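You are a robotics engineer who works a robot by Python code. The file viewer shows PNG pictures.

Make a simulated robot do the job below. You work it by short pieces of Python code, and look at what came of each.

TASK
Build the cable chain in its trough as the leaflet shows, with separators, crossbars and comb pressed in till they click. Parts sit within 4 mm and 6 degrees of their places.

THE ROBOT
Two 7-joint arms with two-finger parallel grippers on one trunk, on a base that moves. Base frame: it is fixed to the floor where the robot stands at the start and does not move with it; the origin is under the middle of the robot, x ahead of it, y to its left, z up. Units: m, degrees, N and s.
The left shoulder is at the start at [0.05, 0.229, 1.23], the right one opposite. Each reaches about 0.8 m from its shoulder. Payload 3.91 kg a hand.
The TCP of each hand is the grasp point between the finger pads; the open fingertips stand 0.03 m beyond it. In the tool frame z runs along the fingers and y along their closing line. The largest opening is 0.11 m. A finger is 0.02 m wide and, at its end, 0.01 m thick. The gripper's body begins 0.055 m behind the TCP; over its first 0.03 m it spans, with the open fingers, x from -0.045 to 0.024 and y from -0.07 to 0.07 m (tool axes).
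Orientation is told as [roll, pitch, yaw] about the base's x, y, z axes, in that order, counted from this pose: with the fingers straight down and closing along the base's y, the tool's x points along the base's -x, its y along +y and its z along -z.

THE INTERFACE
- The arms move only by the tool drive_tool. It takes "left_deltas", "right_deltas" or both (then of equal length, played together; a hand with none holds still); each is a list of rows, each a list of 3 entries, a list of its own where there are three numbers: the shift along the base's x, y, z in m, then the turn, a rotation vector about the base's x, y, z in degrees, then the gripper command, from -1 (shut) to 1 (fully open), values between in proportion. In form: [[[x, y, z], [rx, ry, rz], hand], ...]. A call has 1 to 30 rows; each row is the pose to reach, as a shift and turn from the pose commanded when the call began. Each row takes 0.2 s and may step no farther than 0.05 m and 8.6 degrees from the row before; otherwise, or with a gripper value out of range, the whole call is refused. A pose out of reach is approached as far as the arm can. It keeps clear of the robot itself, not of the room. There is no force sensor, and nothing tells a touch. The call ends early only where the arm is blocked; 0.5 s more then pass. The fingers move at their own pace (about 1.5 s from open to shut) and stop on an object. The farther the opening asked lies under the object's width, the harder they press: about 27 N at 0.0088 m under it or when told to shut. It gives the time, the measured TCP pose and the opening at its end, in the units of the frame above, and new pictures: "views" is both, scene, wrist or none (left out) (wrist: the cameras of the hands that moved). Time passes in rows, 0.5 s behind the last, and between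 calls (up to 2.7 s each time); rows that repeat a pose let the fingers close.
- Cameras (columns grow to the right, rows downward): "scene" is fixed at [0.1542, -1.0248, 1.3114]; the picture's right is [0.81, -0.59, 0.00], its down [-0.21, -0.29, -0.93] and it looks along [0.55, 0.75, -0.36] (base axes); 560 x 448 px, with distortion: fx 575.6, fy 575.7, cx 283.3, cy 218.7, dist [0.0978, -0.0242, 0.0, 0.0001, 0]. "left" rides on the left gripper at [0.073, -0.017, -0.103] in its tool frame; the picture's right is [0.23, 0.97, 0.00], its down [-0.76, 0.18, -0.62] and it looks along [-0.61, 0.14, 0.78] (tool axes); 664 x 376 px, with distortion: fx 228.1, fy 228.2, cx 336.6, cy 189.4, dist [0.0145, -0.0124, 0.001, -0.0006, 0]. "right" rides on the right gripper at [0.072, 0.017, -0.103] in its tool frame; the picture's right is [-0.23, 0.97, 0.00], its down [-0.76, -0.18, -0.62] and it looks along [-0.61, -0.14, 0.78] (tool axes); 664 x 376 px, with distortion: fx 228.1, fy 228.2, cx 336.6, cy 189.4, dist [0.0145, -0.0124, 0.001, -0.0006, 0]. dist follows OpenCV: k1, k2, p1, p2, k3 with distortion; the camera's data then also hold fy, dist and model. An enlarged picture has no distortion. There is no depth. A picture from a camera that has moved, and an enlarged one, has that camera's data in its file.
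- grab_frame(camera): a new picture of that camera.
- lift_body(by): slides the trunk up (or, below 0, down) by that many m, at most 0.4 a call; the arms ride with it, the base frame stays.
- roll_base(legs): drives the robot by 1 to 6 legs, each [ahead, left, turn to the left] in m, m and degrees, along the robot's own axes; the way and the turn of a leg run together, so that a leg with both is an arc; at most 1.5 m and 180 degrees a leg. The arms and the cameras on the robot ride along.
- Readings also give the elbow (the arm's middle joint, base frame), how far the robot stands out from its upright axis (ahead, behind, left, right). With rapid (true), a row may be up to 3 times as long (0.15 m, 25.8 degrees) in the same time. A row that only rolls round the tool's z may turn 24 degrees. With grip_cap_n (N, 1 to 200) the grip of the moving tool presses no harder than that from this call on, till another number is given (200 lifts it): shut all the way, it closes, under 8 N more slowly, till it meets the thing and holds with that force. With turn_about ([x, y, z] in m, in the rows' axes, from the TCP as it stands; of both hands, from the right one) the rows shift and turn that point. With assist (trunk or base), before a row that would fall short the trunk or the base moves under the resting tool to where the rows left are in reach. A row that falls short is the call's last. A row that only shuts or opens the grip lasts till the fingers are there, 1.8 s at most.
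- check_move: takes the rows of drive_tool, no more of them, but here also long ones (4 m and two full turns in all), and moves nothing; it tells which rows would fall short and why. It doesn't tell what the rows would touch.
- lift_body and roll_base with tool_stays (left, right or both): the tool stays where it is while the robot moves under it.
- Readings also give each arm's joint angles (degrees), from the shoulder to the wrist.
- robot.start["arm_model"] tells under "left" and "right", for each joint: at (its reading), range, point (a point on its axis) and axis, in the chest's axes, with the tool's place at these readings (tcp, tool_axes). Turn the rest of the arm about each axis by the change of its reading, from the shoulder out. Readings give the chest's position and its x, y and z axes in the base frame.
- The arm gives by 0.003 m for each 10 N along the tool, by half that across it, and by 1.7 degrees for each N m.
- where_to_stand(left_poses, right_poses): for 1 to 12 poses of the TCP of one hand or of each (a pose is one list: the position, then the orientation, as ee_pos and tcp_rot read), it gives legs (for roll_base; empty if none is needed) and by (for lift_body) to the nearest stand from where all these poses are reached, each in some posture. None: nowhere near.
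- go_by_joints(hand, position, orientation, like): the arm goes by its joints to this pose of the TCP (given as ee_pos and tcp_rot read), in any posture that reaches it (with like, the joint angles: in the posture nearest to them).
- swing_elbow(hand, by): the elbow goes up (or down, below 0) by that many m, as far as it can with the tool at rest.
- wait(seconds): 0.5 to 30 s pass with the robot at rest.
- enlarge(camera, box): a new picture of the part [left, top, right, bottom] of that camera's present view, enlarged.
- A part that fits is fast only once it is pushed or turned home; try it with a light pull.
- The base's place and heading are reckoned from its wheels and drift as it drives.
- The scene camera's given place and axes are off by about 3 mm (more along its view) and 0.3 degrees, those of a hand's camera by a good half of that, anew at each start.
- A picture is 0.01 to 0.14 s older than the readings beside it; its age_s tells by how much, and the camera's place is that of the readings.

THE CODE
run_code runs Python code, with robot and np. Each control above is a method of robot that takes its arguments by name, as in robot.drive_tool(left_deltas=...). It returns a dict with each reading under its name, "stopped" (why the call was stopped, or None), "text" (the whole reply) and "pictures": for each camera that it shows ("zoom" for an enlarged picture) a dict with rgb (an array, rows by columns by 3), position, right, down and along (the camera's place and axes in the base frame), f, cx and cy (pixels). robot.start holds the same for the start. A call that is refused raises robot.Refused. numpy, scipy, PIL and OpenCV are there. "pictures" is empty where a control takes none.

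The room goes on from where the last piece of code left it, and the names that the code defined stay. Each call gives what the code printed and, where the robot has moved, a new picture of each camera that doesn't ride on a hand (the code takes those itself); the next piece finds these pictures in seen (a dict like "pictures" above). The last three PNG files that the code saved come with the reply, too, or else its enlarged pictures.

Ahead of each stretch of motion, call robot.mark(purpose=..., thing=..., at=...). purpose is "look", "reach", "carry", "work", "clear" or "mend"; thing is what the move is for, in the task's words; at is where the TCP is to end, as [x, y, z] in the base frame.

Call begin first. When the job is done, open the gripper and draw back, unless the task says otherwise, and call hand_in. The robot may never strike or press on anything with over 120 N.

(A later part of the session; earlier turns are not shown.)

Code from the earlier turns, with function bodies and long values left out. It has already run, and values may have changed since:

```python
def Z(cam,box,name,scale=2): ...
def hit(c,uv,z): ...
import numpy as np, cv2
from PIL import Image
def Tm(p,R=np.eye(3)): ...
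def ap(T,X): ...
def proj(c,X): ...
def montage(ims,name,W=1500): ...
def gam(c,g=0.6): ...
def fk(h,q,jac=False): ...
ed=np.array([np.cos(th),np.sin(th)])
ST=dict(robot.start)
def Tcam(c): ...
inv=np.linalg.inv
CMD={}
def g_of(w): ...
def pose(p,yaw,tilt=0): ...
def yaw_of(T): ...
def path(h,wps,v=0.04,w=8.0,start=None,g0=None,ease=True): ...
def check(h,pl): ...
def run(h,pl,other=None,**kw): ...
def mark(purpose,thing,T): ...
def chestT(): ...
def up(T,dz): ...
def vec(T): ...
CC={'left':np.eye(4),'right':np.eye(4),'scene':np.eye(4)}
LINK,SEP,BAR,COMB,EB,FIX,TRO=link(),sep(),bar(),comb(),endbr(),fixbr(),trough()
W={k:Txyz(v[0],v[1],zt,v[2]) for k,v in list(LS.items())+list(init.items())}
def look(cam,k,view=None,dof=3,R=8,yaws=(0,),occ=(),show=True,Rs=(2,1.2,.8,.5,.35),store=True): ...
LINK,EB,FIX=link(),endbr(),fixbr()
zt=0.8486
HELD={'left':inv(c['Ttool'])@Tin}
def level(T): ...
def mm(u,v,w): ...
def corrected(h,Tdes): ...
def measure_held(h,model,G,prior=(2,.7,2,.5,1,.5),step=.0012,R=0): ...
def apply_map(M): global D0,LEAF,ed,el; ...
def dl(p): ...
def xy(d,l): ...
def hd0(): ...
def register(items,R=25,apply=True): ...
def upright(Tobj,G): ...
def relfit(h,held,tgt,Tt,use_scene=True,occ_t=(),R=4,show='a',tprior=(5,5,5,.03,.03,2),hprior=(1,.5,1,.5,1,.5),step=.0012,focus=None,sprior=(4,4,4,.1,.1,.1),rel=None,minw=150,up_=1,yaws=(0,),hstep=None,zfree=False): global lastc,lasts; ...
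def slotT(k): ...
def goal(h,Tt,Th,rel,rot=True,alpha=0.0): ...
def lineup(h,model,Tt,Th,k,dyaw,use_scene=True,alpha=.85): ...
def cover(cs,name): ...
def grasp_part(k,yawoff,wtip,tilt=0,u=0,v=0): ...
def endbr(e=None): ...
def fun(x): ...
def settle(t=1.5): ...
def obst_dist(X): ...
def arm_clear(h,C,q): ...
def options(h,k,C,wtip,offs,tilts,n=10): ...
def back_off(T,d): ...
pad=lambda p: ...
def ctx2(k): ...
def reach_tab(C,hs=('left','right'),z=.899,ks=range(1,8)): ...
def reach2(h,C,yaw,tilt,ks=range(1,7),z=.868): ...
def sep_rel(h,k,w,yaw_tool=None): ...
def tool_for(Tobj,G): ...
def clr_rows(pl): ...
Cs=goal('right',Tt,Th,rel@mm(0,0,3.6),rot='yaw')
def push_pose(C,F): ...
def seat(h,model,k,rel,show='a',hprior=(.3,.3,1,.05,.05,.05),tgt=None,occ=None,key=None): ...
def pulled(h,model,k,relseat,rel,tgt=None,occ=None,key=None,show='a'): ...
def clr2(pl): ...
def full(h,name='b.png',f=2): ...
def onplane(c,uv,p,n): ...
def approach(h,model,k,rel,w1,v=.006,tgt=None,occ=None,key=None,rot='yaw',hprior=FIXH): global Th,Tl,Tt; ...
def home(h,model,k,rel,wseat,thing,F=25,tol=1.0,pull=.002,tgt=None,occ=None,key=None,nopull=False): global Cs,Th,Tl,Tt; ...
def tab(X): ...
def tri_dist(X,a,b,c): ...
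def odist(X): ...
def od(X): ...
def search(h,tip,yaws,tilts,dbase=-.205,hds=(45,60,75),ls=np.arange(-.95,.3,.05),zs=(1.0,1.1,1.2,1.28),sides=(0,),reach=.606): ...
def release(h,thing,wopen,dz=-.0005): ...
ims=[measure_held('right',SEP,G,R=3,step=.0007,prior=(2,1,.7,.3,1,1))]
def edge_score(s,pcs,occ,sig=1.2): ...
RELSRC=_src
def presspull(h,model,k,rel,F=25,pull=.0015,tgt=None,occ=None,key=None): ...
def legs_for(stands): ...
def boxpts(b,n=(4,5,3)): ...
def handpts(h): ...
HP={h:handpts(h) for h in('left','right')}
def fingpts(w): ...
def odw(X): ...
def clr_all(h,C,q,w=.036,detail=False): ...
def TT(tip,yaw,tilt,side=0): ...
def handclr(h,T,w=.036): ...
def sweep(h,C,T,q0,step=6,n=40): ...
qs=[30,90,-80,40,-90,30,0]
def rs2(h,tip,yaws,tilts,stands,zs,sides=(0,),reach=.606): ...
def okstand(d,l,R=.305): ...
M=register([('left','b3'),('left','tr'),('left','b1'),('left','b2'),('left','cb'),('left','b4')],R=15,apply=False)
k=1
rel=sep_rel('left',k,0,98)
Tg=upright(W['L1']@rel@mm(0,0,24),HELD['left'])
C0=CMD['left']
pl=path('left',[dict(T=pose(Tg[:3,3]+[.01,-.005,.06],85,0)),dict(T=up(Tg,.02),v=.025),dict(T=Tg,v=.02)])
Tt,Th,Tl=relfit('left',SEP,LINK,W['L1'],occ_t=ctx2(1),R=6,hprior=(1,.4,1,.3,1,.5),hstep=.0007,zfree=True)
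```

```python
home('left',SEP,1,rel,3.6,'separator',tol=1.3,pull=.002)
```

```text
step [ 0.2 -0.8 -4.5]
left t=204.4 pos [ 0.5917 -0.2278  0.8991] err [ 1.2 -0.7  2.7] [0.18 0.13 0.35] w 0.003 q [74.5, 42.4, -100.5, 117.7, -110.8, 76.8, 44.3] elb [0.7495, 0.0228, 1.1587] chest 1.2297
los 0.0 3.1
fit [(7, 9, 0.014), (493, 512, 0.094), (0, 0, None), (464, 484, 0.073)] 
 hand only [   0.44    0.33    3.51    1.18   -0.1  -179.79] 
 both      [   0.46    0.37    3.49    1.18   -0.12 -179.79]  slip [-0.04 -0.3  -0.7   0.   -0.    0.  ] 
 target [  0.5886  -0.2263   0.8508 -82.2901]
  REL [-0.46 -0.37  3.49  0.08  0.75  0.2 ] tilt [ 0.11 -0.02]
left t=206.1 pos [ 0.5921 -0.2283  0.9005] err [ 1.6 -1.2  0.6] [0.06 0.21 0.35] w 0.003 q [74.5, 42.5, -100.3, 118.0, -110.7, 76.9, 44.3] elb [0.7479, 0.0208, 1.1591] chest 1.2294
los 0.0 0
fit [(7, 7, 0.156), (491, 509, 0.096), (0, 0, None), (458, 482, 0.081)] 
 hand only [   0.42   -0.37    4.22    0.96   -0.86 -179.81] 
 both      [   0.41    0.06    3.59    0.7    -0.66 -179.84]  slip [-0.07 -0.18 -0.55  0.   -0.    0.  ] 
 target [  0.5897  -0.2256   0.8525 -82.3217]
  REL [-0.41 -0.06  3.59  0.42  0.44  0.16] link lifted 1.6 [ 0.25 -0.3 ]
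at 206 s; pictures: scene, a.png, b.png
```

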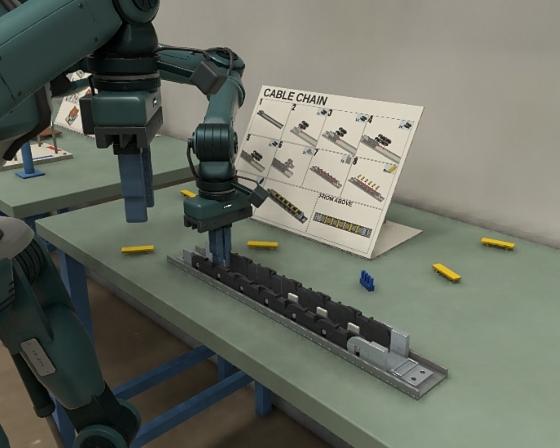

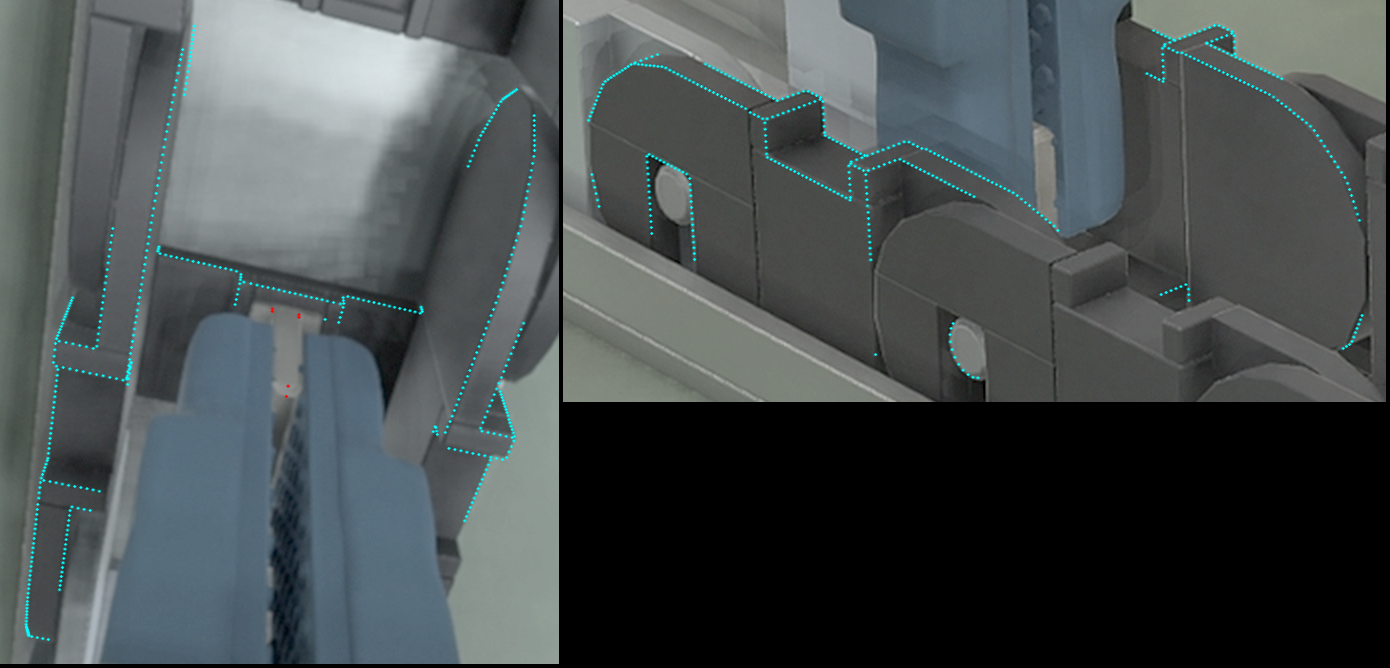

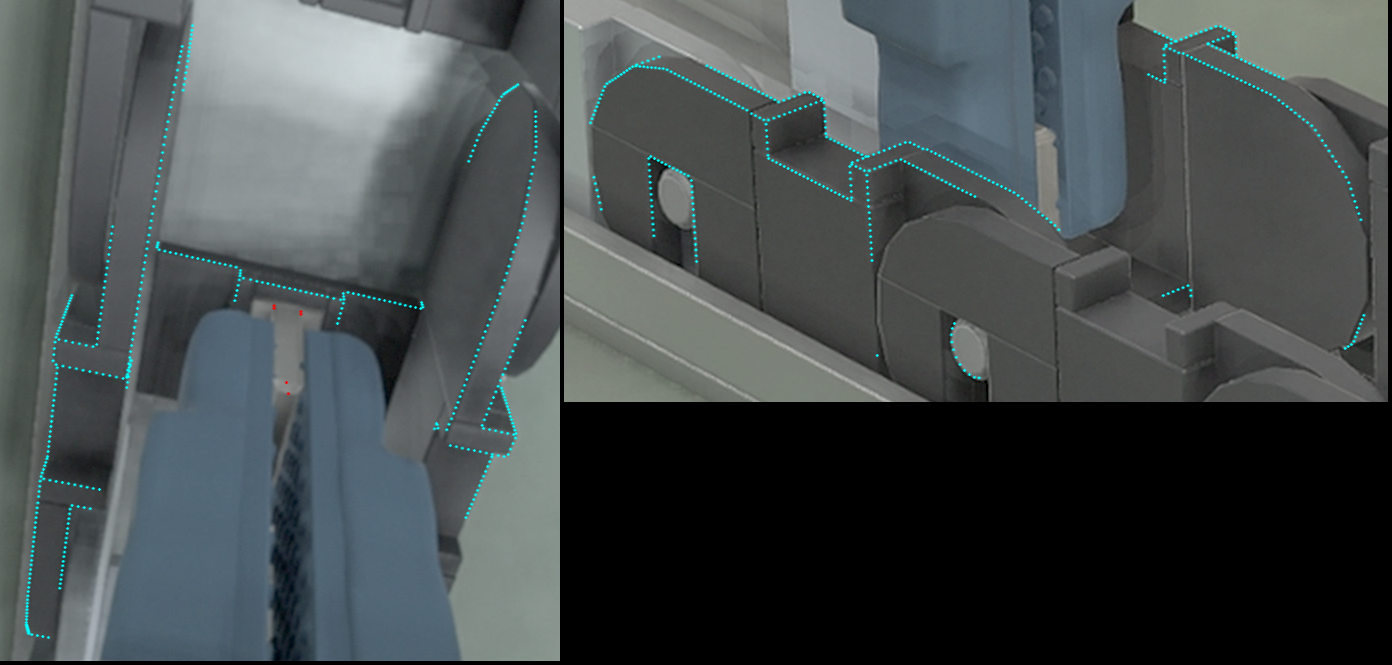

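```python
def in_scene(T): return lasts['Traw']@CC['scene']@inv(Tcam(lasts))@T
r0=inv(Tt)@Th
a0=pulled('left',SEP,1,r0,rel,show=None);z0=in_scene(a0[0]);u0=proj(lasts,a0[0][:3,3])
Cu=up(Cs,.0032);run('left',[(Cu,-1)]*2)
a1=pulled('left',SEP,1,r0,rel,show='b');z1=in_scene(a1[0]);print('link moved in scene frame',((z1-z0)[:3,3]*1000).round(2))
```

```text
los 0.0 0
fit [(8, 9, 0.066), (492, 510, 0.096), (0, 0, None), (458, 482, 0.082)] 
 hand only [   0.47   -0.18    3.68    0.93   -0.83 -179.81] 
 both      [   0.39    0.1     3.51    0.71   -0.7  -179.83]  slip [-0.06 -0.23 -0.62  0.   -0.    0.  ] 
 target [  0.5897  -0.2256   0.8525 -82.3258]
  REL [-0.39 -0.1   3.51  0.45  0.45  0.17] link lifted 1.7 [ 0.28 -0.29]
left t=206.6 pos [ 0.5915 -0.2277  0.9015] err [ 1.  -0.6  0.4] [0.06 0.21 0.35] w 0.003 q [74.5, 42.6, -100.2, 118.1, -110.7, 77.0, 44.3] elb [0.7479, 0.0208, 1.1591] chest 1.2296
los 0.0 8.4
fit [(6, 8, 0.019), (490, 509, 0.102), (0, 0, None), (459, 483, 0.075)] 
 hand only [   0.44    0.06    3.5     1.02   -0.95 -179.78] 
 both      [   0.38    0.17    3.42    0.82   -0.77 -179.81]  slip [-0.05 -0.33 -0.69  0.   -0.    0.  ] 
 target [  0.5896  -0.2266   0.853  -82.3994]
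  REL [-0.38 -0.17  3.42  0.49  0.52  0.18] link lifted 2.1 [ 0.26 -0.34]
link moved in scene frame [0.07 0.03 0.89]
at 207 s; pictures: scene, b.png
```

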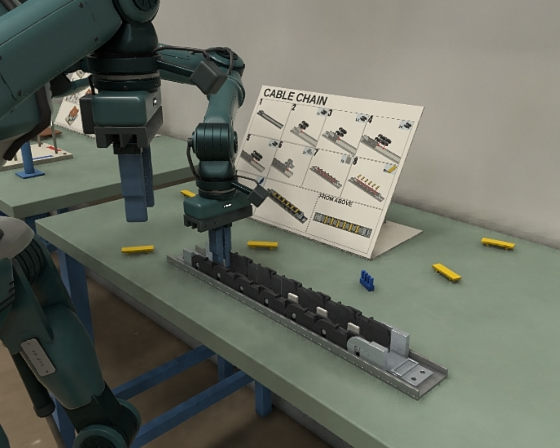

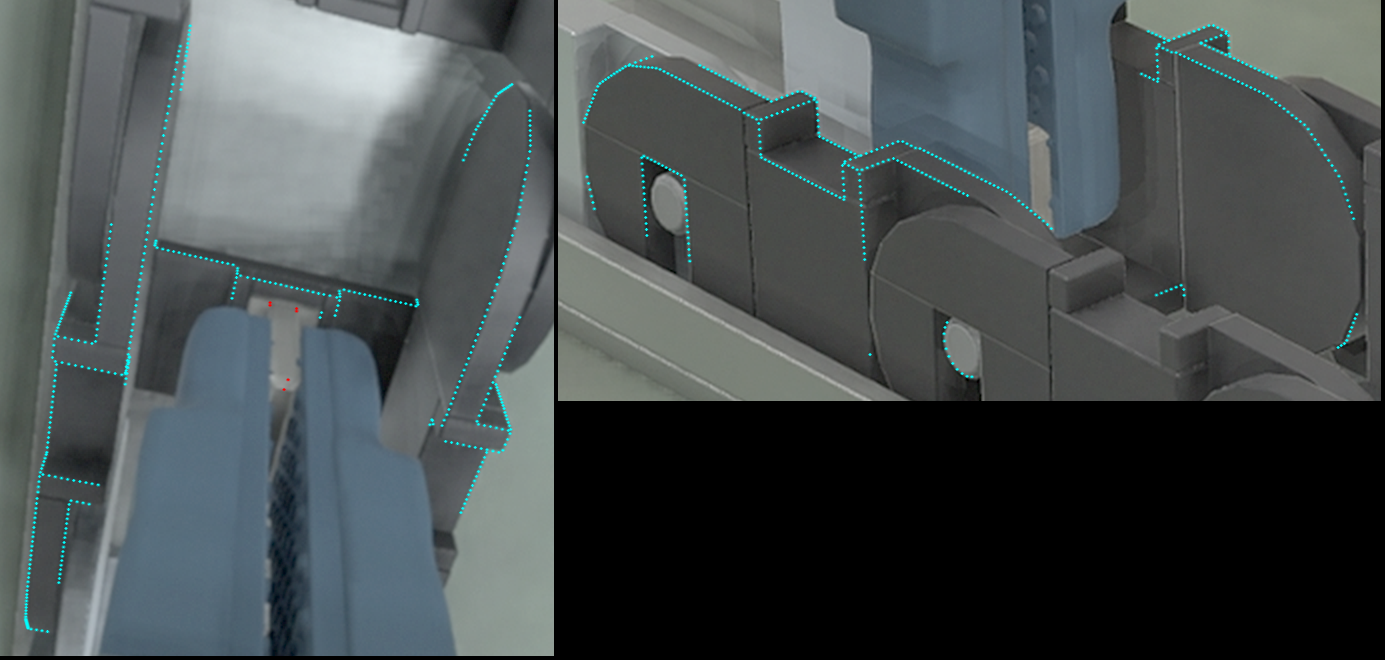

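```python
def presspull(h,model,k,rel,F=25,pull=.0025,tgt=None,occ=None,key=None):
    z0=in_scene(Tt);Cp=push_pose(Cs,F);Cu=up(Cs,pull);W[key or 'L%d'%k]=Tt
    pl=path(h,[dict(T=Cp,v=.003)])+[(Cp,-1)]*2
    run(h,pl+path(h,[dict(T=Cu,v=.004)],start=Cp)+[(Cu,-1)])
    a=pulled(h,model,k,inv(Tt)@Th,rel,tgt=tgt,occ=occ,key=key,show='b');print('  link moved in scene frame',((in_scene(a[0])-z0)[:3,3]*1000).round(2));return a
def home(h,model,k,rel,wseat,thing,F=25,tol=1.3,pull=.0025,tgt=None,occ=None,key=None):
    global Tt,Th,Tl,Cs
    Cs=goal(h,Tt,Th,rel@mm(0,0,wseat),rot='yaw');print('step',((Cs[:3,3]-CMD[h][:3,3])*1000).round(1))
    mark('work',thing,Cs)
    run(h,path(h,[dict(T=up(Cs,-.0015),v=.002)]))
    Tt,Th,Tl=seat(h,model,k,rel,tgt=tgt,occ=occ,key=key,show='a');r=vec(inv(Tt@rel)@Th)
    if r[2]>wseat+tol: print('NOT ENTERED');return False
    presspull(h,model,k,rel,F,pull,tgt,occ,key);return True
def PT(d,l,z,yaw,tilt=0): return pose(np.r_[xy(d,l),z],yaw+hd0(),tilt)
def hclr(h,pl): return min(min(handclr(h,T)[:2]) for T,g in pl)
Ts2=grasp_part('s2',0,.0135,0);Cd=up(Cs,-.0005);print(yaw_of(Ts2)%360)
pl=path('left',[dict(T=up(Cd,.035),v=.018),dict(T=PT(.21,-.06,.965,94),g=g_of(.03)),dict(T=PT(.36,.125,.95,99)),dict(T=up(Ts2,.028),v=.03)],start=Cd,g0=g_of(.012))
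print(len(pl),check('left',pl),hclr('left',pl))
release('left','separator',.012)
mark('reach','separator',Ts2);run('left',pl);settle(1.2)
ims=[];T,c=look('left','s2',R=12,yaws=(-8,-4,0,4,8));montage(ims,'a');P9=full('left')
print(clr_all('left',chestT(),ST['left_joint angles'],detail=True))
```

```text
107.60647888276705
20 left hand would fall short: row 9, 10, 11 (row 9: joint 4 at its end (1 is at the shoulder); short by 0.03 m and 1.0 degrees; another posture of the arm reaches the last pose; with assist the robot looks for a place from which the rows are in reach) 0.048
left t=207.5 pos [ 0.5924 -0.2274  0.8971] err [ 1.9 -0.3 -0.3] [ 0.02 -0.2  -0.14] w 0.0118 q [74.2, 42.4, -100.6, 117.8, -111.6, 76.7, 44.1] elb [0.7493, 0.0168, 1.1604] chest 1.2296
STOPPED None time: 210.0
left_ee_pos: [0.6287, -0.0522, 0.9632]
left_tcp_rot: [-0.1, 0.1, 100.4]
left_gripper_width: 0.0287
left_joint angles: [78.7, 84.4, -99.4, 144.1, -107.8, 78.8, 29.4]
left_elbow: [0.7038, 0.2317, 1.2158]
left hand out of reach, approached as far as the arm can: row 9 (row 9: joint 4 at its end (1 is at the shoulder); short by 0.04 m and 1.0 degrees)
right_ee_pos: [0.3637, -0.4654, 1.1225]
right_tcp_rot: [0.2, 0.3, 147.4]
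right_gripper_width: 0.036
right_joint angles: [78.0, 46.7, -59.3, 119.4, -86.6, 113.2, 56.3]
right_elbow: [0.1034, -0.5589, 1.1927]
left joints allow a turn about the tool's z of: [200.0, -140.0]
trunk travel left (down, up): [-0.452, 0.051]
robot x, y, heading: [0.2443, -0.0569, -47.6]
stands out: [0.481, 0.295, 0.597, 0.512]
chest position: [0.245, -0.058, 1.2295]
chest axes: [[0.6757, -0.7372, 0.0], [0.7372, 0.6757, 0.0], [0.0, 0.0, 1.0]]
Traceback (most recent call last):
  File "code153", line 20, in <module>
    mark('reach','separator',Ts2);run('left',pl);settle(1.2)
                                  ~~~^^^^^^^^^^^
RuntimeError: stopped
at 210 s; pictures: scene
```

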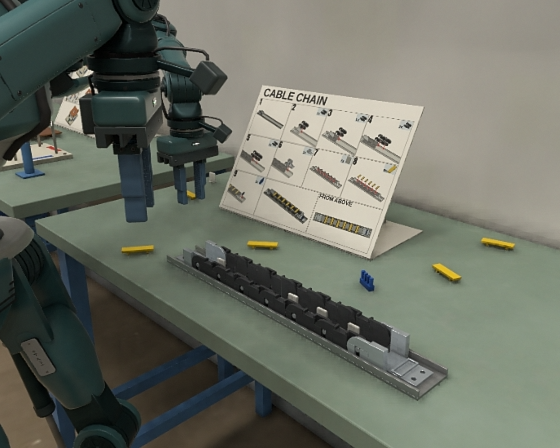

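```python
def go(h,pl,other=None,**kw):
    t=check(h,pl)
    if 'every row' not in t: raise RuntimeError(t)
    return run(h,pl,other,**kw)
pl=path('left',[dict(T=PT(.27,-.02,.962,94),g=g_of(.03)),dict(T=PT(.37,.125,.95,99)),dict(T=up(Ts2,.028),v=.03)])
print(len(pl),hclr('left',pl))
mark('reach','separator',Ts2);go('left',pl);settle(1.2)
ims=[];T,c=look('left','s2',R=12,yaws=(-8,-4,0,4,8));montage(ims,'a');P9=full('left')
print(clr_all('left',chestT(),ST['left_joint angles'],detail=True))
```

```text
12 0.038
left t=213.0 pos [0.8526 0.2619 0.9196] err [ 3.1 -1.8 -0.5] [ 0.04  0.22 -0.11] w 0.0299 q [80.3, 113.2, -107.8, 87.5, -84.4, 63.8, -52.6] elb [0.593, 0.3326, 1.2431] chest 1.2299
s2 [  0.8503   0.2633   0.8486 107.7036] moved [ 0.8 -0.4  0. ] [0.  0.  0.1] [(202, 255, 0.112)]
{'hand_leaf': np.float64(0.064691768225038), 'hand_wall': np.float64(0.1559808795676712), 'hand_tab': np.float64(0.1259317770759708), 'arm_leaf': np.float64(0.11861599927974692), 'arm_wall': np.float64(0.17274304893667966), 'arm_tab': np.float64(0.1704120995301164), 'fing': np.float64(0.14859391446286765)}
at 214 s; pictures: scene, a.png, b.png
```

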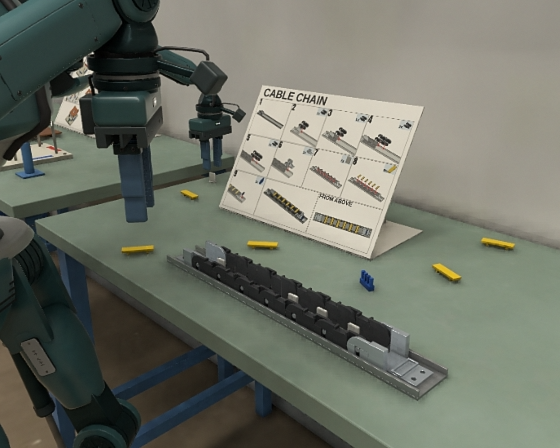

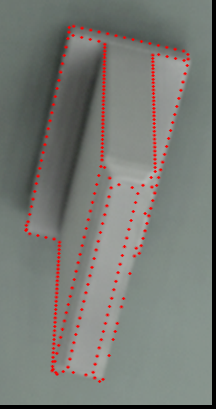

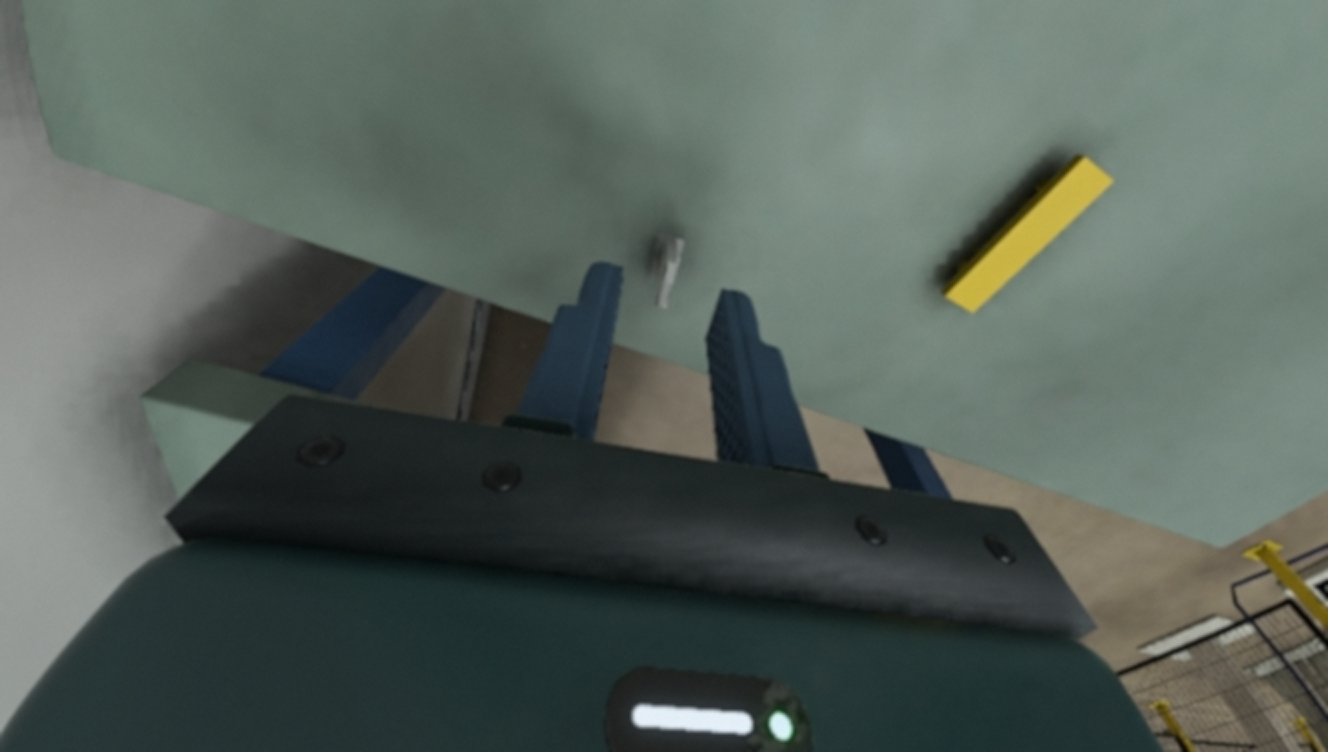

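```python
c=Z('left',[190,130,320,220],'a.png',2) 
c=Z('left',[190,140,310,210],None,2);im=gam(c);Image.fromarray(im).save('a.png');print(im.shape)
for uv in[(245,152),(235,209)]: print('skirting foot',dl(hit(P9,uv,0)))
for uv in[(238,150),(228,209)]: print('skirting top/wall',[dl(hit(P9,uv,z)) for z in(.06,.1)])
for uv in[(28,78),(13,10),(72,198)]: print('table back corner',dl(hit(P9,uv,zt)))
```

```text
(754, 1328, 3)
skirting foot [0.6651 0.7859]
skirting foot [0.6566 1.2117]
skirting top/wall [array([0.6856, 0.7464]), array([0.6765, 0.7186])]
skirting top/wall [array([0.6825, 1.1607]), array([0.6736, 1.1158])]
table back corner [0.6559 0.1979]
table back corner [0.6556 0.1524]
table back corner [0.6535 0.3194]
at 214 s; pictures: a.png.png, a.png
```

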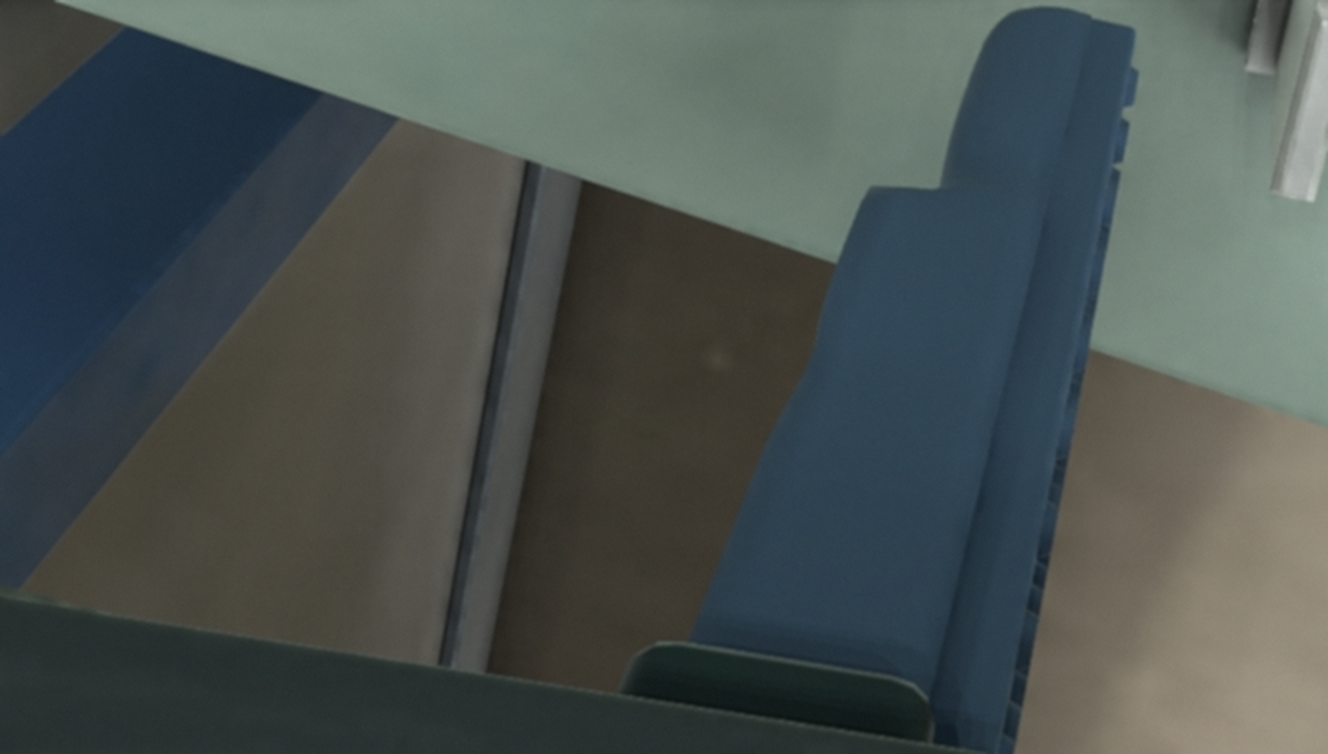

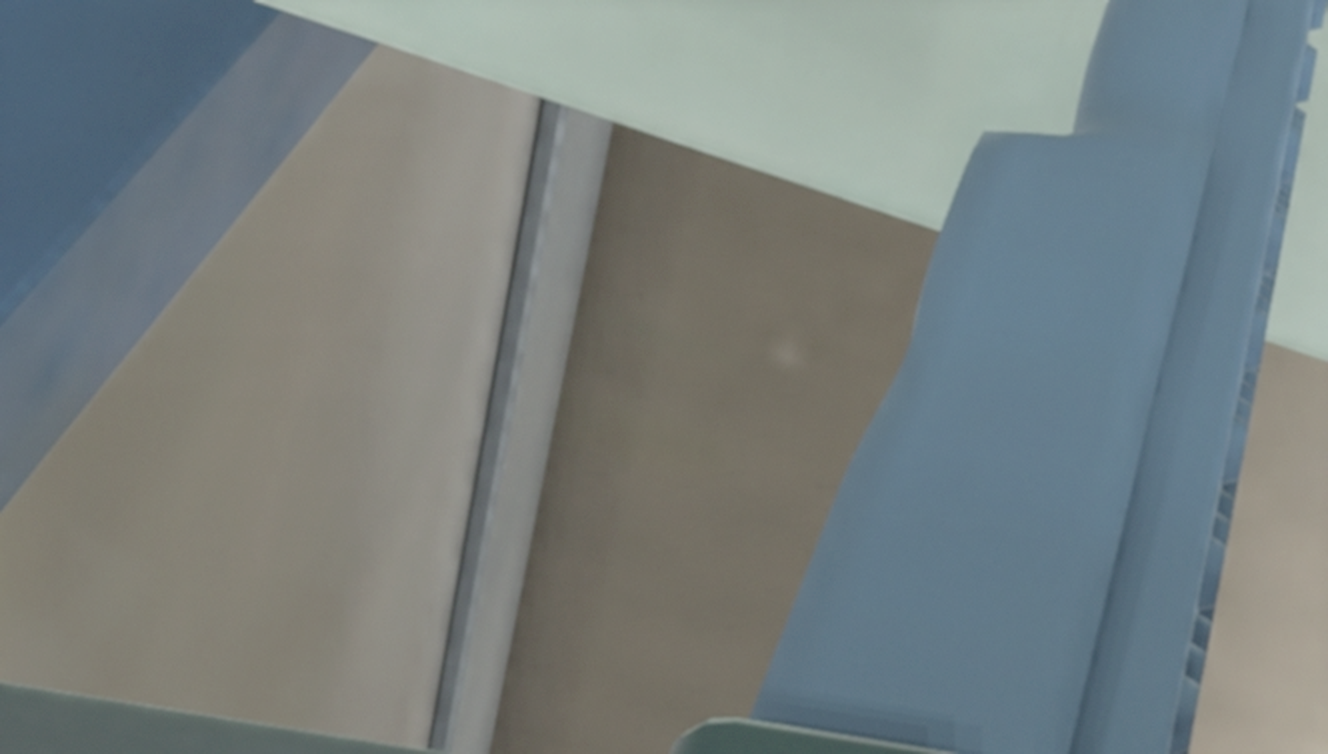

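```python
for f_,t_,w_ in(((612,125),(560,107),(541,100)),((493,752),(452,750),(431,748))):
    X=hit(c,f_,0);n=np.r_[ed,0];Y=onplane(c,t_,X,n);Wl_=hit(c,w_,Y[2]);print(dl(X),round(Y[2],3),dl(Wl_))
Ts2=grasp_part('s2',0,.0135,0)
Cc=corrected('left',Ts2);print((Cc[:3,3]-Ts2[:3,3])*1000,yaw_of(Cc),yaw_of(Ts2))
pl=path('left',[dict(T=Cc,g=g_of(.018),v=.014)]);pl+=[(Cc,-1)]
mark('reach','separator',Cc)
go('left',pl)
G=inv(Ts2)@level(W['s2'])
ims=[measure_held('left',SEP,G,R=3,step=.0007,prior=(2,.5,.7,.3,1,.5))];montage(ims,'a')
```

```text
[0.6642 0.7826] 0.111 [0.6719 0.7055]
[0.6604 1.2217] 0.104 [0.6705 1.1146]
[-1.526   2.0675 -0.0266] -252.3623770377778 -252.2963870949129
left t=215.6 pos [0.8508 0.2635 0.8922] err [ 2.1 -1.8  0.1] [ 0.03  0.22 -0.14] w 0.0031 q [82.6, 111.0, -114.8, 85.2, -83.8, 59.0, -53.0] elb [0.6046, 0.3278, 1.2374] chest 1.2328
held [ 0.12  0.2   0.27 -0.06 -1.38 -0.06] [(55, 55, 0.049)]
at 216 s; pictures: scene, a.png
```

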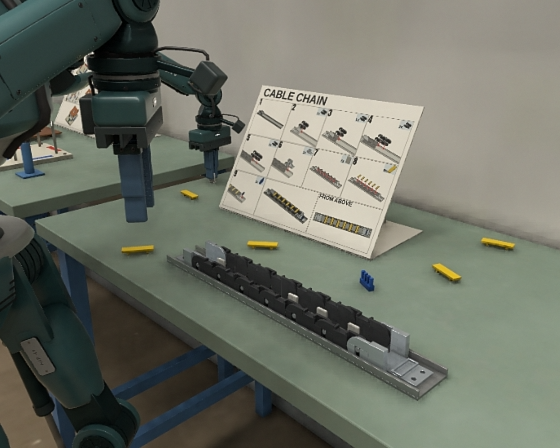

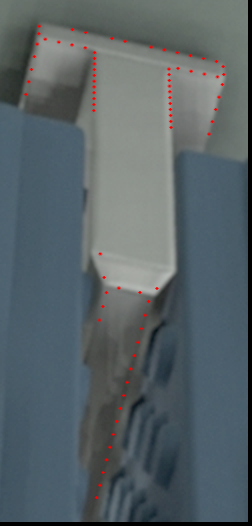

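```python
WALL=.664
k=2;rel=sep_rel('left',k,0,98);W['L2']=W['L1']@mm(59.8,0,0);W['L2'][2,3]=.851
Tg=upright(W['L2']@rel@mm(0,0,24),HELD['left']);C0=CMD['left']
pl=path('left',[dict(T=PT(.425,.145,.92,99),v=.025),dict(T=PT(.35,.10,.945,97)),dict(T=PT(.28,-.03,.955,94)),dict(T=PT(.215,-.22,.96,91)),dict(T=pose(Tg[:3,3]+[.008,.012,.035],yaw_of(Tg))),dict(T=up(Tg,.018),v=.025),dict(T=Tg,v=.02)])
print(len(pl),hclr('left',pl));print([(round(float(tab(T[:3,3])[0,0]),3),round(float(ap(T@HELD['left'],np.zeros(3))[2]-zt),3)) for T,g in pl])
mark('carry','separator',up(Tg,-.0204))
go('left',pl);settle(1.3)
Tt,Th,Tl=relfit('left',SEP,LINK,W['L2'],occ_t=ctx2(2),R=6,hprior=(1,.4,1,.3,1,.5),hstep=.0007,zfree=True);print(vec(inv(Tt@rel)@Th).round(2))
```

```text
20 0.032
[(0.433, 0.015), (0.419, 0.033), (0.387, 0.045), (0.355, 0.052), (0.333, 0.056), (0.313, 0.059), (0.297, 0.061), (0.281, 0.063), (0.268, 0.064), (0.256, 0.066), (0.245, 0.067), (0.233, 0.068), (0.219, 0.068), (0.202, 0.068), (0.181, 0.067), (0.157, 0.066), (0.134, 0.064), (0.119, 0.057), (0.114, 0.036), (0.114, 0.026)]
left t=220.1 pos [ 0.598  -0.2869  0.9167] err [ 1.4 -2.3 -1.5] [-0.21  0.07 -0.27] w 0.0028 q [77.1, 34.5, -98.0, 107.6, -105.9, 77.5, 40.4] elb [0.7412, -0.0228, 1.1721] chest 1.2331
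los -1.75 30.2
fit [(47, 59, 0.074), (610, 647, 0.106), (60, 60, 0.062), (476, 500, 0.085)] 
 hand only [  1.44  -0.95  23.81  -0.57   0.11 179.75] 
 both      [  0.67  -1.16  21.8   -0.08  -0.05 179.71]  slip [ 0.43  0.12 -1.38 -0.15 -0.14 -0.05] 
 target [  0.5972  -0.2846   0.8509 -82.361 ]
[-0.67  1.16 21.8  -0.03  0.05 -0.29]
at 221 s; pictures: scene, a.png
```

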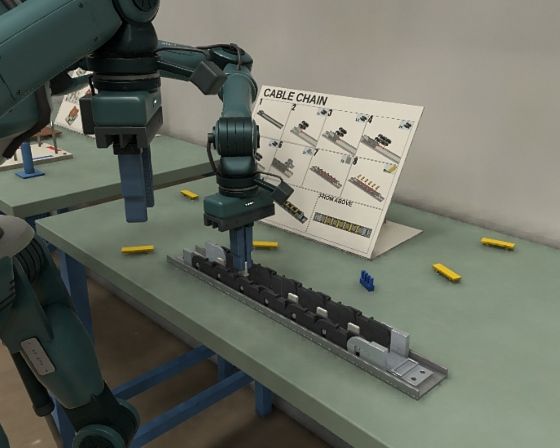

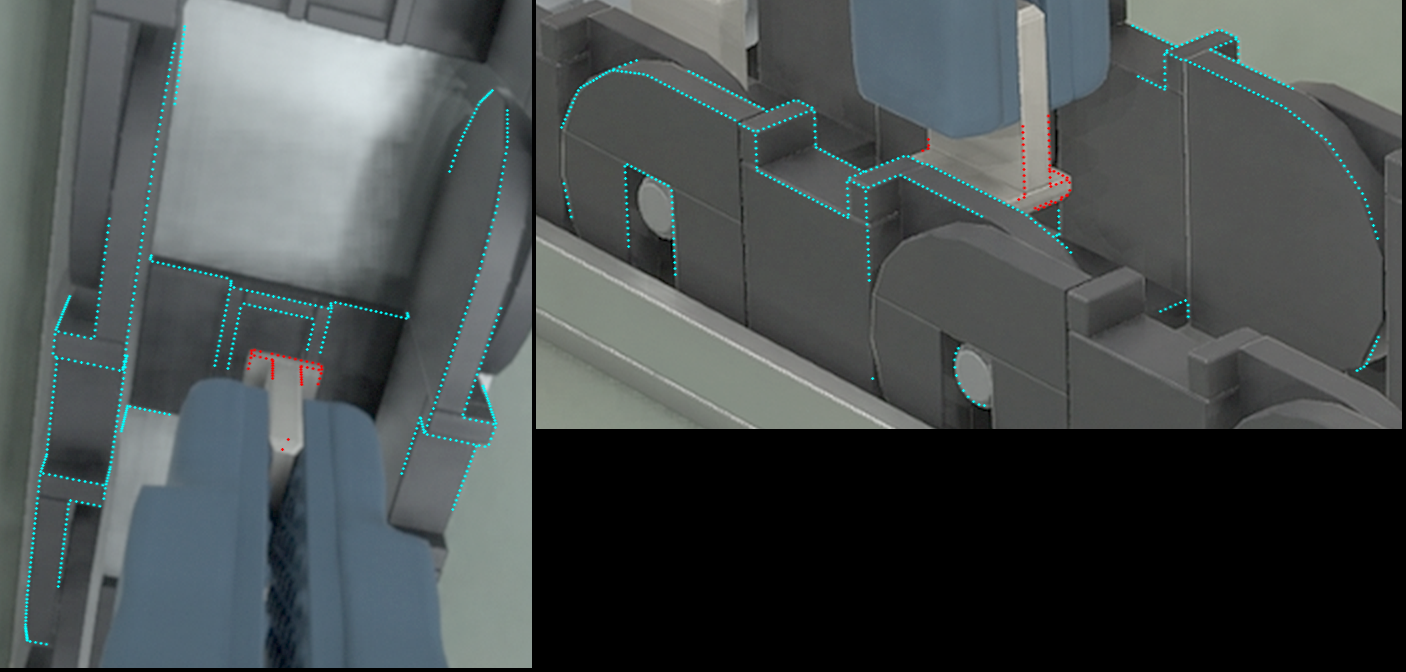

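```python
approach('left',SEP,2,rel,8.5)
r=vec(inv(Tt@rel)@Th)
if np.abs(r[:2]).max()<1.3 and 7<r[2]<10.5: home('left',SEP,2,rel,3.6,'separator',pull=.003)
```

```text
step [  1.1   0.8 -13.3]
left t=222.4 pos [ 0.6009 -0.2854  0.9056] err [ 3.2 -1.6  0.7] [-0.13  0.18 -0.06] w 0.0028 q [75.9, 34.4, -98.6, 106.5, -107.2, 76.4, 40.5] elb [0.7394, -0.0234, 1.1678] chest 1.2331
los 0.25 60.0
fit [(37, 51, 0.094), (538, 560, 0.091), (6, 6, 0.045), (465, 489, 0.077)] 
 hand only [   0.73    0.42    9.27    0.23   -0.06 -179.81] 
 both      [   0.68    0.42    9.14    0.26   -0.06 -179.78]  slip [-0.    0.02  0.01 -0.    0.   -0.  ] 
 target [  0.5975  -0.2845   0.8525 -82.319 ]
  REL [-0.68 -0.42  9.14  0.04  0.16  0.21] tilt [0.16 0.01]
step [-0.5  0.6 -5.5]
left t=224.1 pos [ 0.5996 -0.2833  0.8999] err [ 2.4 -0.1  2. ] [-0.21  0.07  0.25] w 0.0028 q [75.3, 34.2, -98.9, 106.1, -107.7, 76.0, 40.4] elb [0.7403, -0.0236, 1.1641] chest 1.2332
los 0.0 0
fit [(19, 24, 0.229), (537, 561, 0.09), (0, 0, None), (472, 492, 0.076)] 
 hand only [   0.09   -0.22    4.52    0.03   -0.04 -179.7 ] 
 both      [   0.04    0.09    4.25    0.07   -0.04 -179.7 ]  slip [ 0.11 -0.22  0.29  0.   -0.    0.  ] 
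 target [  0.5976  -0.2844   0.8522 -82.2841]
  REL [-0.04 -0.09  4.25  0.03  0.04  0.3 ] tilt [0.18 0.04]
left t=226.1 pos [ 0.5995 -0.2857  0.9034] err [ 2.3 -2.5  1. ] [-0.3  -0.04 -0.05] w 0.0028 q [75.5, 34.4, -98.6, 106.5, -107.6, 76.3, 40.6] elb [0.7369, -0.0221, 1.1631] chest 1.2331
los 0.0 0
fit [(13, 21, 0.026), (521, 538, 0.084), (0, 0, None), (462, 485, 0.076)] 
 hand only [   0.21    0.16    3.4    -1.45   -0.31 -179.73] 
 both      [   0.2     0.21    3.21   -1.43   -0.24 -179.76]  slip [-0.02 -0.41 -0.67  0.   -0.    0.  ] 
 target [  0.5974  -0.285    0.8536 -82.3145]
  REL [-0.2  -0.21  3.21  0.15 -0.91  0.23] link lifted 1.5 [ 0.24 -1.19]
  link moved in scene frame [0.06 0.05 2.38]
at 226 s; pictures: scene, a.png, b.png
```

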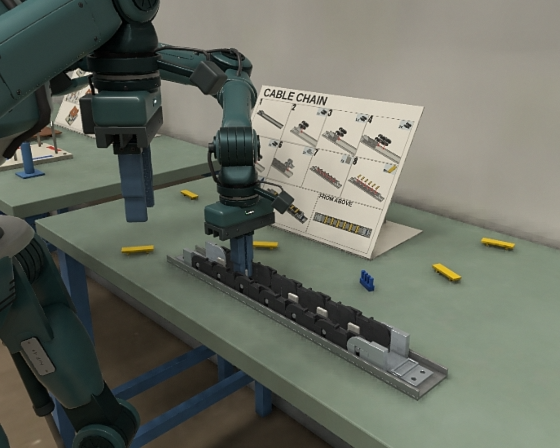

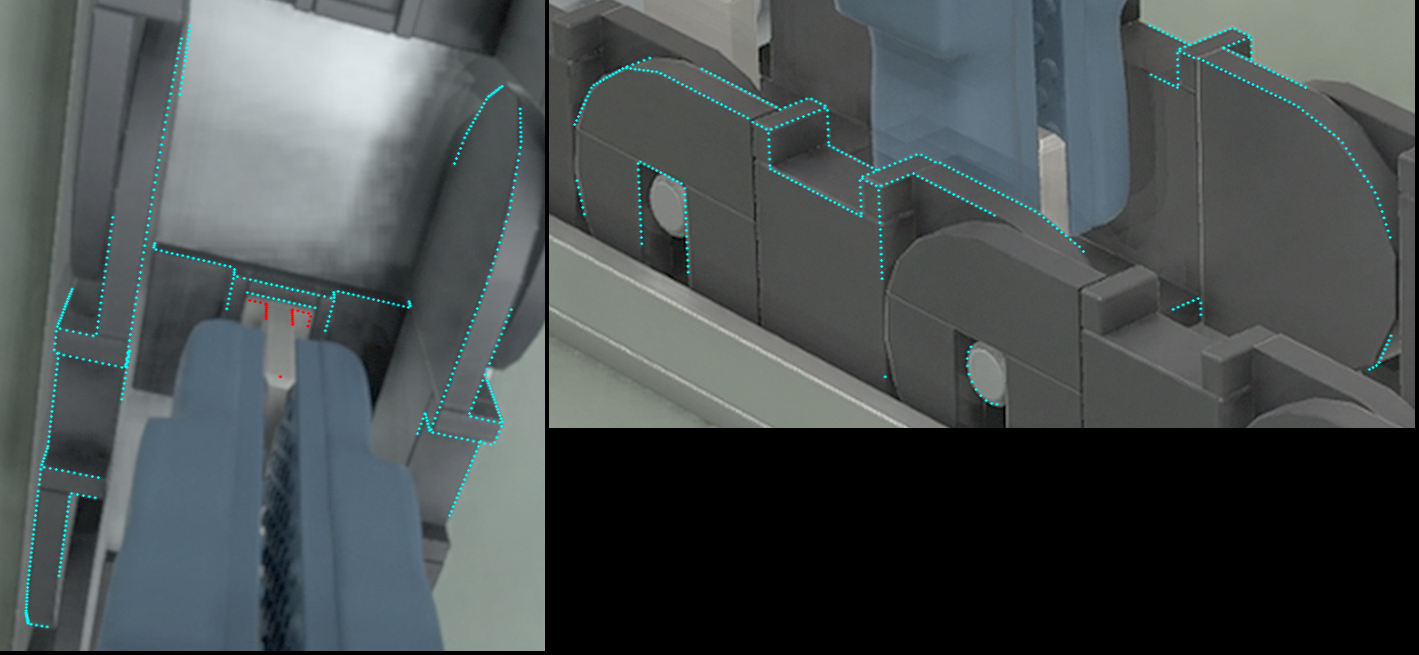

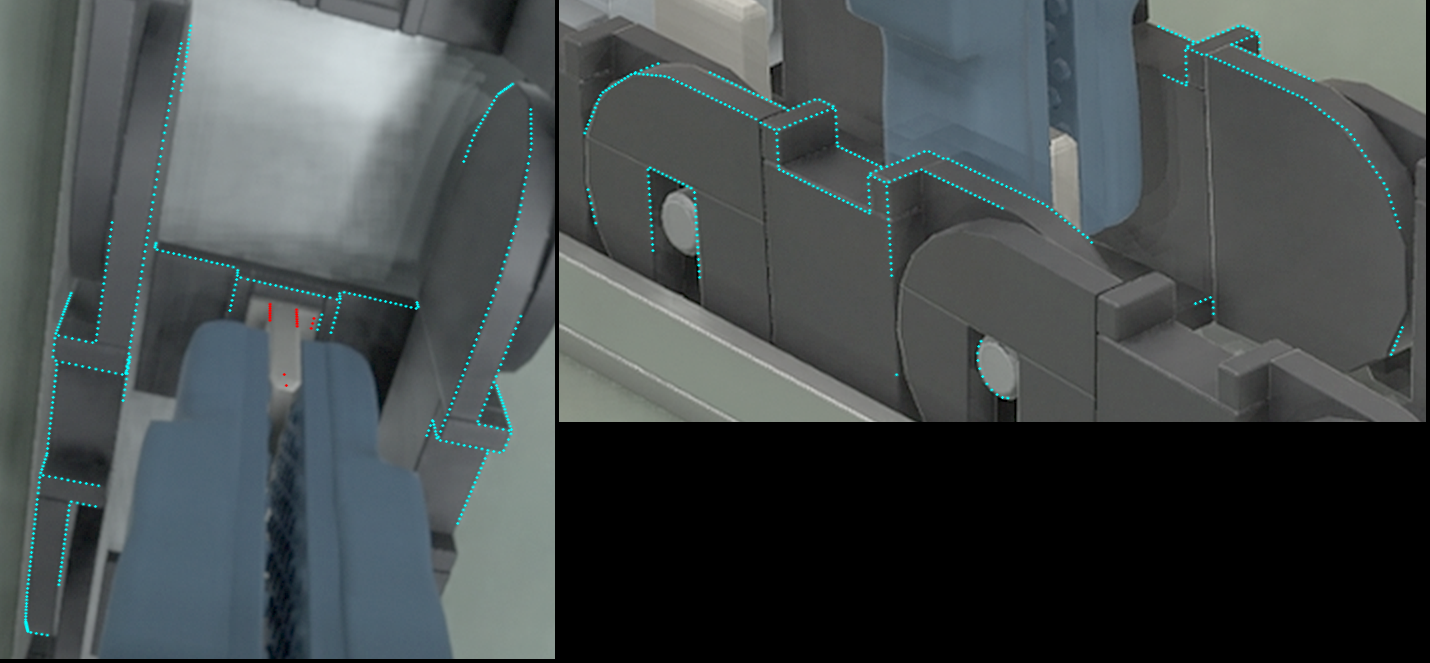

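```python
def clr_all(h,C,q,w=.036,detail=False):
    p,R,Ps=fk(h,q);Ps=ap(C,Ps);T=C@Tm(p,R);t=np.linspace(0,1,10)[:,None]
    X=np.vstack([Ps[1]+(Ps[3]-Ps[1])*t,Ps[3]+(Ps[5]-Ps[3])*t,Ps[5]+(Ps[6]-Ps[5])*t[::4]]);r=np.r_[np.full(9,.052),.062,.062,np.linspace(.052,.04,8),.042,np.full(3,.042)]
    Xt=tab(X);ca=od(Xt)-r;ca[:4]=1;Xh=tab(ap(T,HP[h]));ch=od(Xh);Xf=tab(ap(T,fingpts(w)));cf=np.minimum(odist(Xf)[0],odist(Xf)[1]).min()
    if detail:
        a,b,c=odist(Xh);a2,b2,c2=odist(Xt);return {k:round(float(v),3) for k,v in dict(hand_leaf=a.min(),hand_wall=b.min(),hand_tab=c.min(),arm_leaf=(a2-r).min(),arm_wall=(b2-r).min(),arm_tab=(c2-r)[4:].min(),fing=cf).items()}
    return ca.min(),min(ch.min(),cf)
tip6=np.r_[dl(W['s6'][:3,3]),zt+.015];print(tip6)
Clow=chestT();Clow[2,3]=.985
for y,tl in((104,-62),(106,-62),(108,-62)):
    print(y,tl)
    for back,dz,dd in((0,0,0),(.03,.012,-.006),(.06,.022,-.012),(.12,.03,-.02),(.2,.03,-.03),(.3,.03,-.05)):
        T=TT(tip6+[dd,back,dz],y,tl);F=sweep('left',Clow,T,qs,6,20)
        if len(F)==0: print('  none');continue
        F=F[F[:,8]>.05];s=[]
        for ez in(.93,.95,.97,1.0,1.03):
            i=np.abs(F[:,9]-ez).argmin();s.append('%.2f:%.3f'%(F[i,9],F[i,10]))
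        print('  ',back,[float(x) for x in handclr('left',T)],' '.join(s),F[i,:7].round(0))
```

```text
[ 0.6084 -0.2447  0.8636]
104 -62
   0 [0.04, 0.017, 0.018] 0.93:0.008 0.95:0.008 0.97:0.006 1.00:0.002 1.03:-0.005 [ 123.   73. -144.   58.   -8.   42.  -78.]
   0.03 [0.019, 0.023, 0.03] 0.93:0.022 0.95:0.025 0.97:0.024 1.00:0.020 1.02:0.016 [ 131.   79. -144.   62.  -19.   45.  -73.]
   0.06 [0.017, 0.029, 0.04] 0.93:0.023 0.95:0.038 0.97:0.042 1.00:0.039 1.00:0.039 [ 138.   85. -143.   64.  -30.   49.  -67.]
   0.12 [0.038, 0.037, 0.048] 0.95:0.036 0.95:0.039 0.97:0.059 1.00:0.070 1.03:0.070 [ 22.  99. -34.  66. -18.  52. -76.]
   0.2 [0.104, 0.047, 0.048] 0.93:0.017 0.95:0.040 0.97:0.060 1.00:0.080 1.03:0.080 [ 50. 104. -64.  64. -14.  60. -82.]
   0.3 [0.15, 0.067, 0.048] 0.93:0.019 0.95:0.039 0.97:0.060 1.00:0.083 1.03:0.083 [ 63. 110. -79.  57. -12.  73. -89.]
106 -62
   0 [0.036, 0.019, 0.018] 0.93:0.008 0.95:0.008 0.97:0.007 1.00:0.003 1.03:-0.004 [ 124.   74. -143.   61.  -12.   39.  -74.]
   0.03 [0.016, 0.025, 0.03] 0.93:0.019 0.95:0.024 0.97:0.023 1.00:0.019 1.02:0.017 [ 132.   80. -144.   64.  -23.   42.  -69.]
   0.06 [0.015, 0.031, 0.04] 0.93:0.015 0.95:0.041 0.97:0.040 1.00:0.037 1.00:0.037 [ 141.   87. -144.   67.  -35.   46.  -63.]
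   0.12 [0.036, 0.039, 0.048] 0.93:0.024 0.95:0.040 0.97:0.060 1.00:0.075 1.03:0.075 [ 26. 100. -39.  68. -18.  49. -74.]
   0.2 [0.101, 0.049, 0.048] 0.93:0.018 0.95:0.042 0.97:0.058 1.00:0.083 1.03:0.083 [ 55. 105. -67.  66. -17.  57. -79.]
   0.3 [0.147, 0.069, 0.048] 0.93:0.021 0.95:0.043 0.97:0.058 1.00:0.083 1.03:0.083 [ 64. 112. -80.  60. -12.  70. -87.]
108 -62
   0 [0.031, 0.022, 0.018] 0.93:0.008 0.95:0.009 0.97:0.006 1.00:0.001 1.02:-0.005 [ 125.   76. -142.   63.  -16.   36.  -70.]
   0.03 [0.015, 0.028, 0.03] 0.93:0.022 0.95:0.023 0.97:0.022 1.00:0.019 1.01:0.017 [ 134.   82. -144.   67.  -27.   39.  -65.]
   0.06 [0.011, 0.034, 0.04] 0.93:0.020 0.95:0.038 0.97:0.038 0.99:0.036 0.99:0.036 [ 143.   88. -144.   69.  -40.   44.  -58.]
   0.12 [0.033, 0.042, 0.048] 0.93:0.023 0.95:0.039 0.97:0.060 1.00:0.075 1.03:0.072 [ 31. 101. -43.  71. -19.  46. -72.]
   0.2 [0.098, 0.052, 0.048] 0.93:0.020 0.95:0.038 0.97:0.062 1.00:0.083 1.03:0.083 [ 56. 106. -68.  69. -17.  54. -78.]
   0.3 [0.144, 0.072, 0.048] 0.93:0.017 0.95:0.040 0.97:0.056 1.00:0.083 1.03:0.083 [ 65. 113. -81.  62. -13.  67. -86.]
at 226 s; pictures: none, as the robot has not moved
```

```python
Y6,TL6=105,-62
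DZ=chestT()[2,3]-.985;print(DZ)
Tpre=TT(tip6+[-.025,.25,.04],Y6,TL6);Thigh=up(Tpre,DZ);print(tab(Tpre[:3,3]),tab(Thigh[:3,3]))
Cd=up(Cs,-.0005)
pl=path('left',[dict(T=up(Cd,.04),v=.02),dict(T=PT(.26,-.21,1.05,93,-10),g=g_of(.04)),dict(T=PT(.41,-.01,1.15,99,-35)),dict(T=Thigh)],start=Cd,g0=g_of(.012))
print(len(pl),check('left',pl));print([float(min(handclr('left',T)[:2])) for T,g in pl]);print([round(float(odw(ap(T,fingpts(.04))).min()),3) for T,g in pl])
print([float(min(handclr('left',up(Tpre,z)))) for z in np.arange(0,DZ,.03)])
```

```text
0.2481000000000001
[[0.5766 0.0308 0.9177]] [[0.5766 0.0308 1.1658]]
22 every row is in reach
[0.208, 0.217, 0.225, 0.221, 0.208, 0.193, 0.176, 0.16, 0.144, 0.13, 0.119, 0.108, 0.097, 0.086, 0.079, 0.083, 0.092, 0.101, 0.106, 0.096, 0.061, 0.043]
[0.032, 0.051, 0.069, 0.088, 0.106, 0.122, 0.136, 0.142, 0.127, 0.114, 0.102, 0.092, 0.082, 0.071, 0.057, 0.04, 0.021, 0.019, 0.025, 0.032, 0.065, 0.049]
[0.043, 0.043, 0.043, 0.043, 0.043, 0.043, 0.043, 0.043, 0.043]
at 226 s; pictures: scene
```

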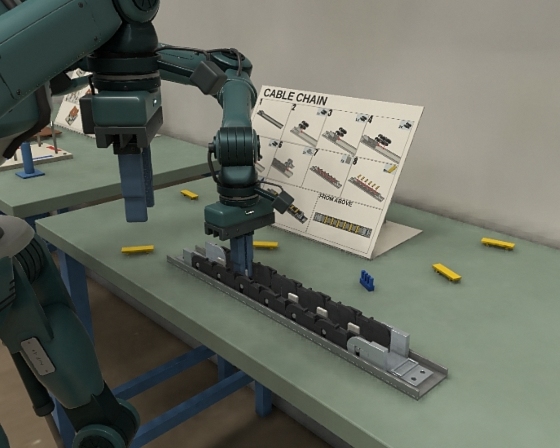

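```python
pl=path('left',[dict(T=up(Cd,.04),v=.02),dict(T=PT(.26,-.21,1.05,93,-10),g=g_of(.04)),dict(T=PT(.41,.03,1.16,99,-35)),dict(T=Thigh)],start=Cd,g0=g_of(.012))
print(min(round(float(odw(ap(T,fingpts(.04))).min()),3) for T,g in pl[3:]))
release('left','separator',.012)
mark('reach','separator',TT(tip6,Y6,TL6));go('left',pl);settle(1.0)
P10=full('left');print(clr_all('left',chestT(),ST['left_joint angles'],detail=True),tab(np.array(ST['left_elbow'])))
```

```text
0.038
left t=227.0 pos [ 0.6    -0.2846  0.9001] err [ 2.8 -1.4  1.2] [-0.1  -0.01  0.15] w 0.0119 q [75.2, 34.2, -98.8, 106.1, -107.9, 76.1, 40.5] elb [0.7383, -0.0204, 1.1638] chest 1.2331
left t=232.1 pos [1.0054 0.1628 1.1681] err [ 2.3 -2.2  2.3] [-0.11  0.    0.05] w 0.0404 q [112.9, 102.6, -96.8, 56.0, -45.6, 75.3, -69.8] elb [0.6432, 0.3018, 1.2119] chest 1.2301
{'hand_leaf': 0.107, 'hand_wall': 0.043, 'hand_tab': 0.308, 'arm_leaf': 0.171, 'arm_wall': 0.078, 'arm_tab': 0.298, 'fing': 0.051} [[0.2399 0.2123 1.2096]]
at 233 s; pictures: scene, b.png
```

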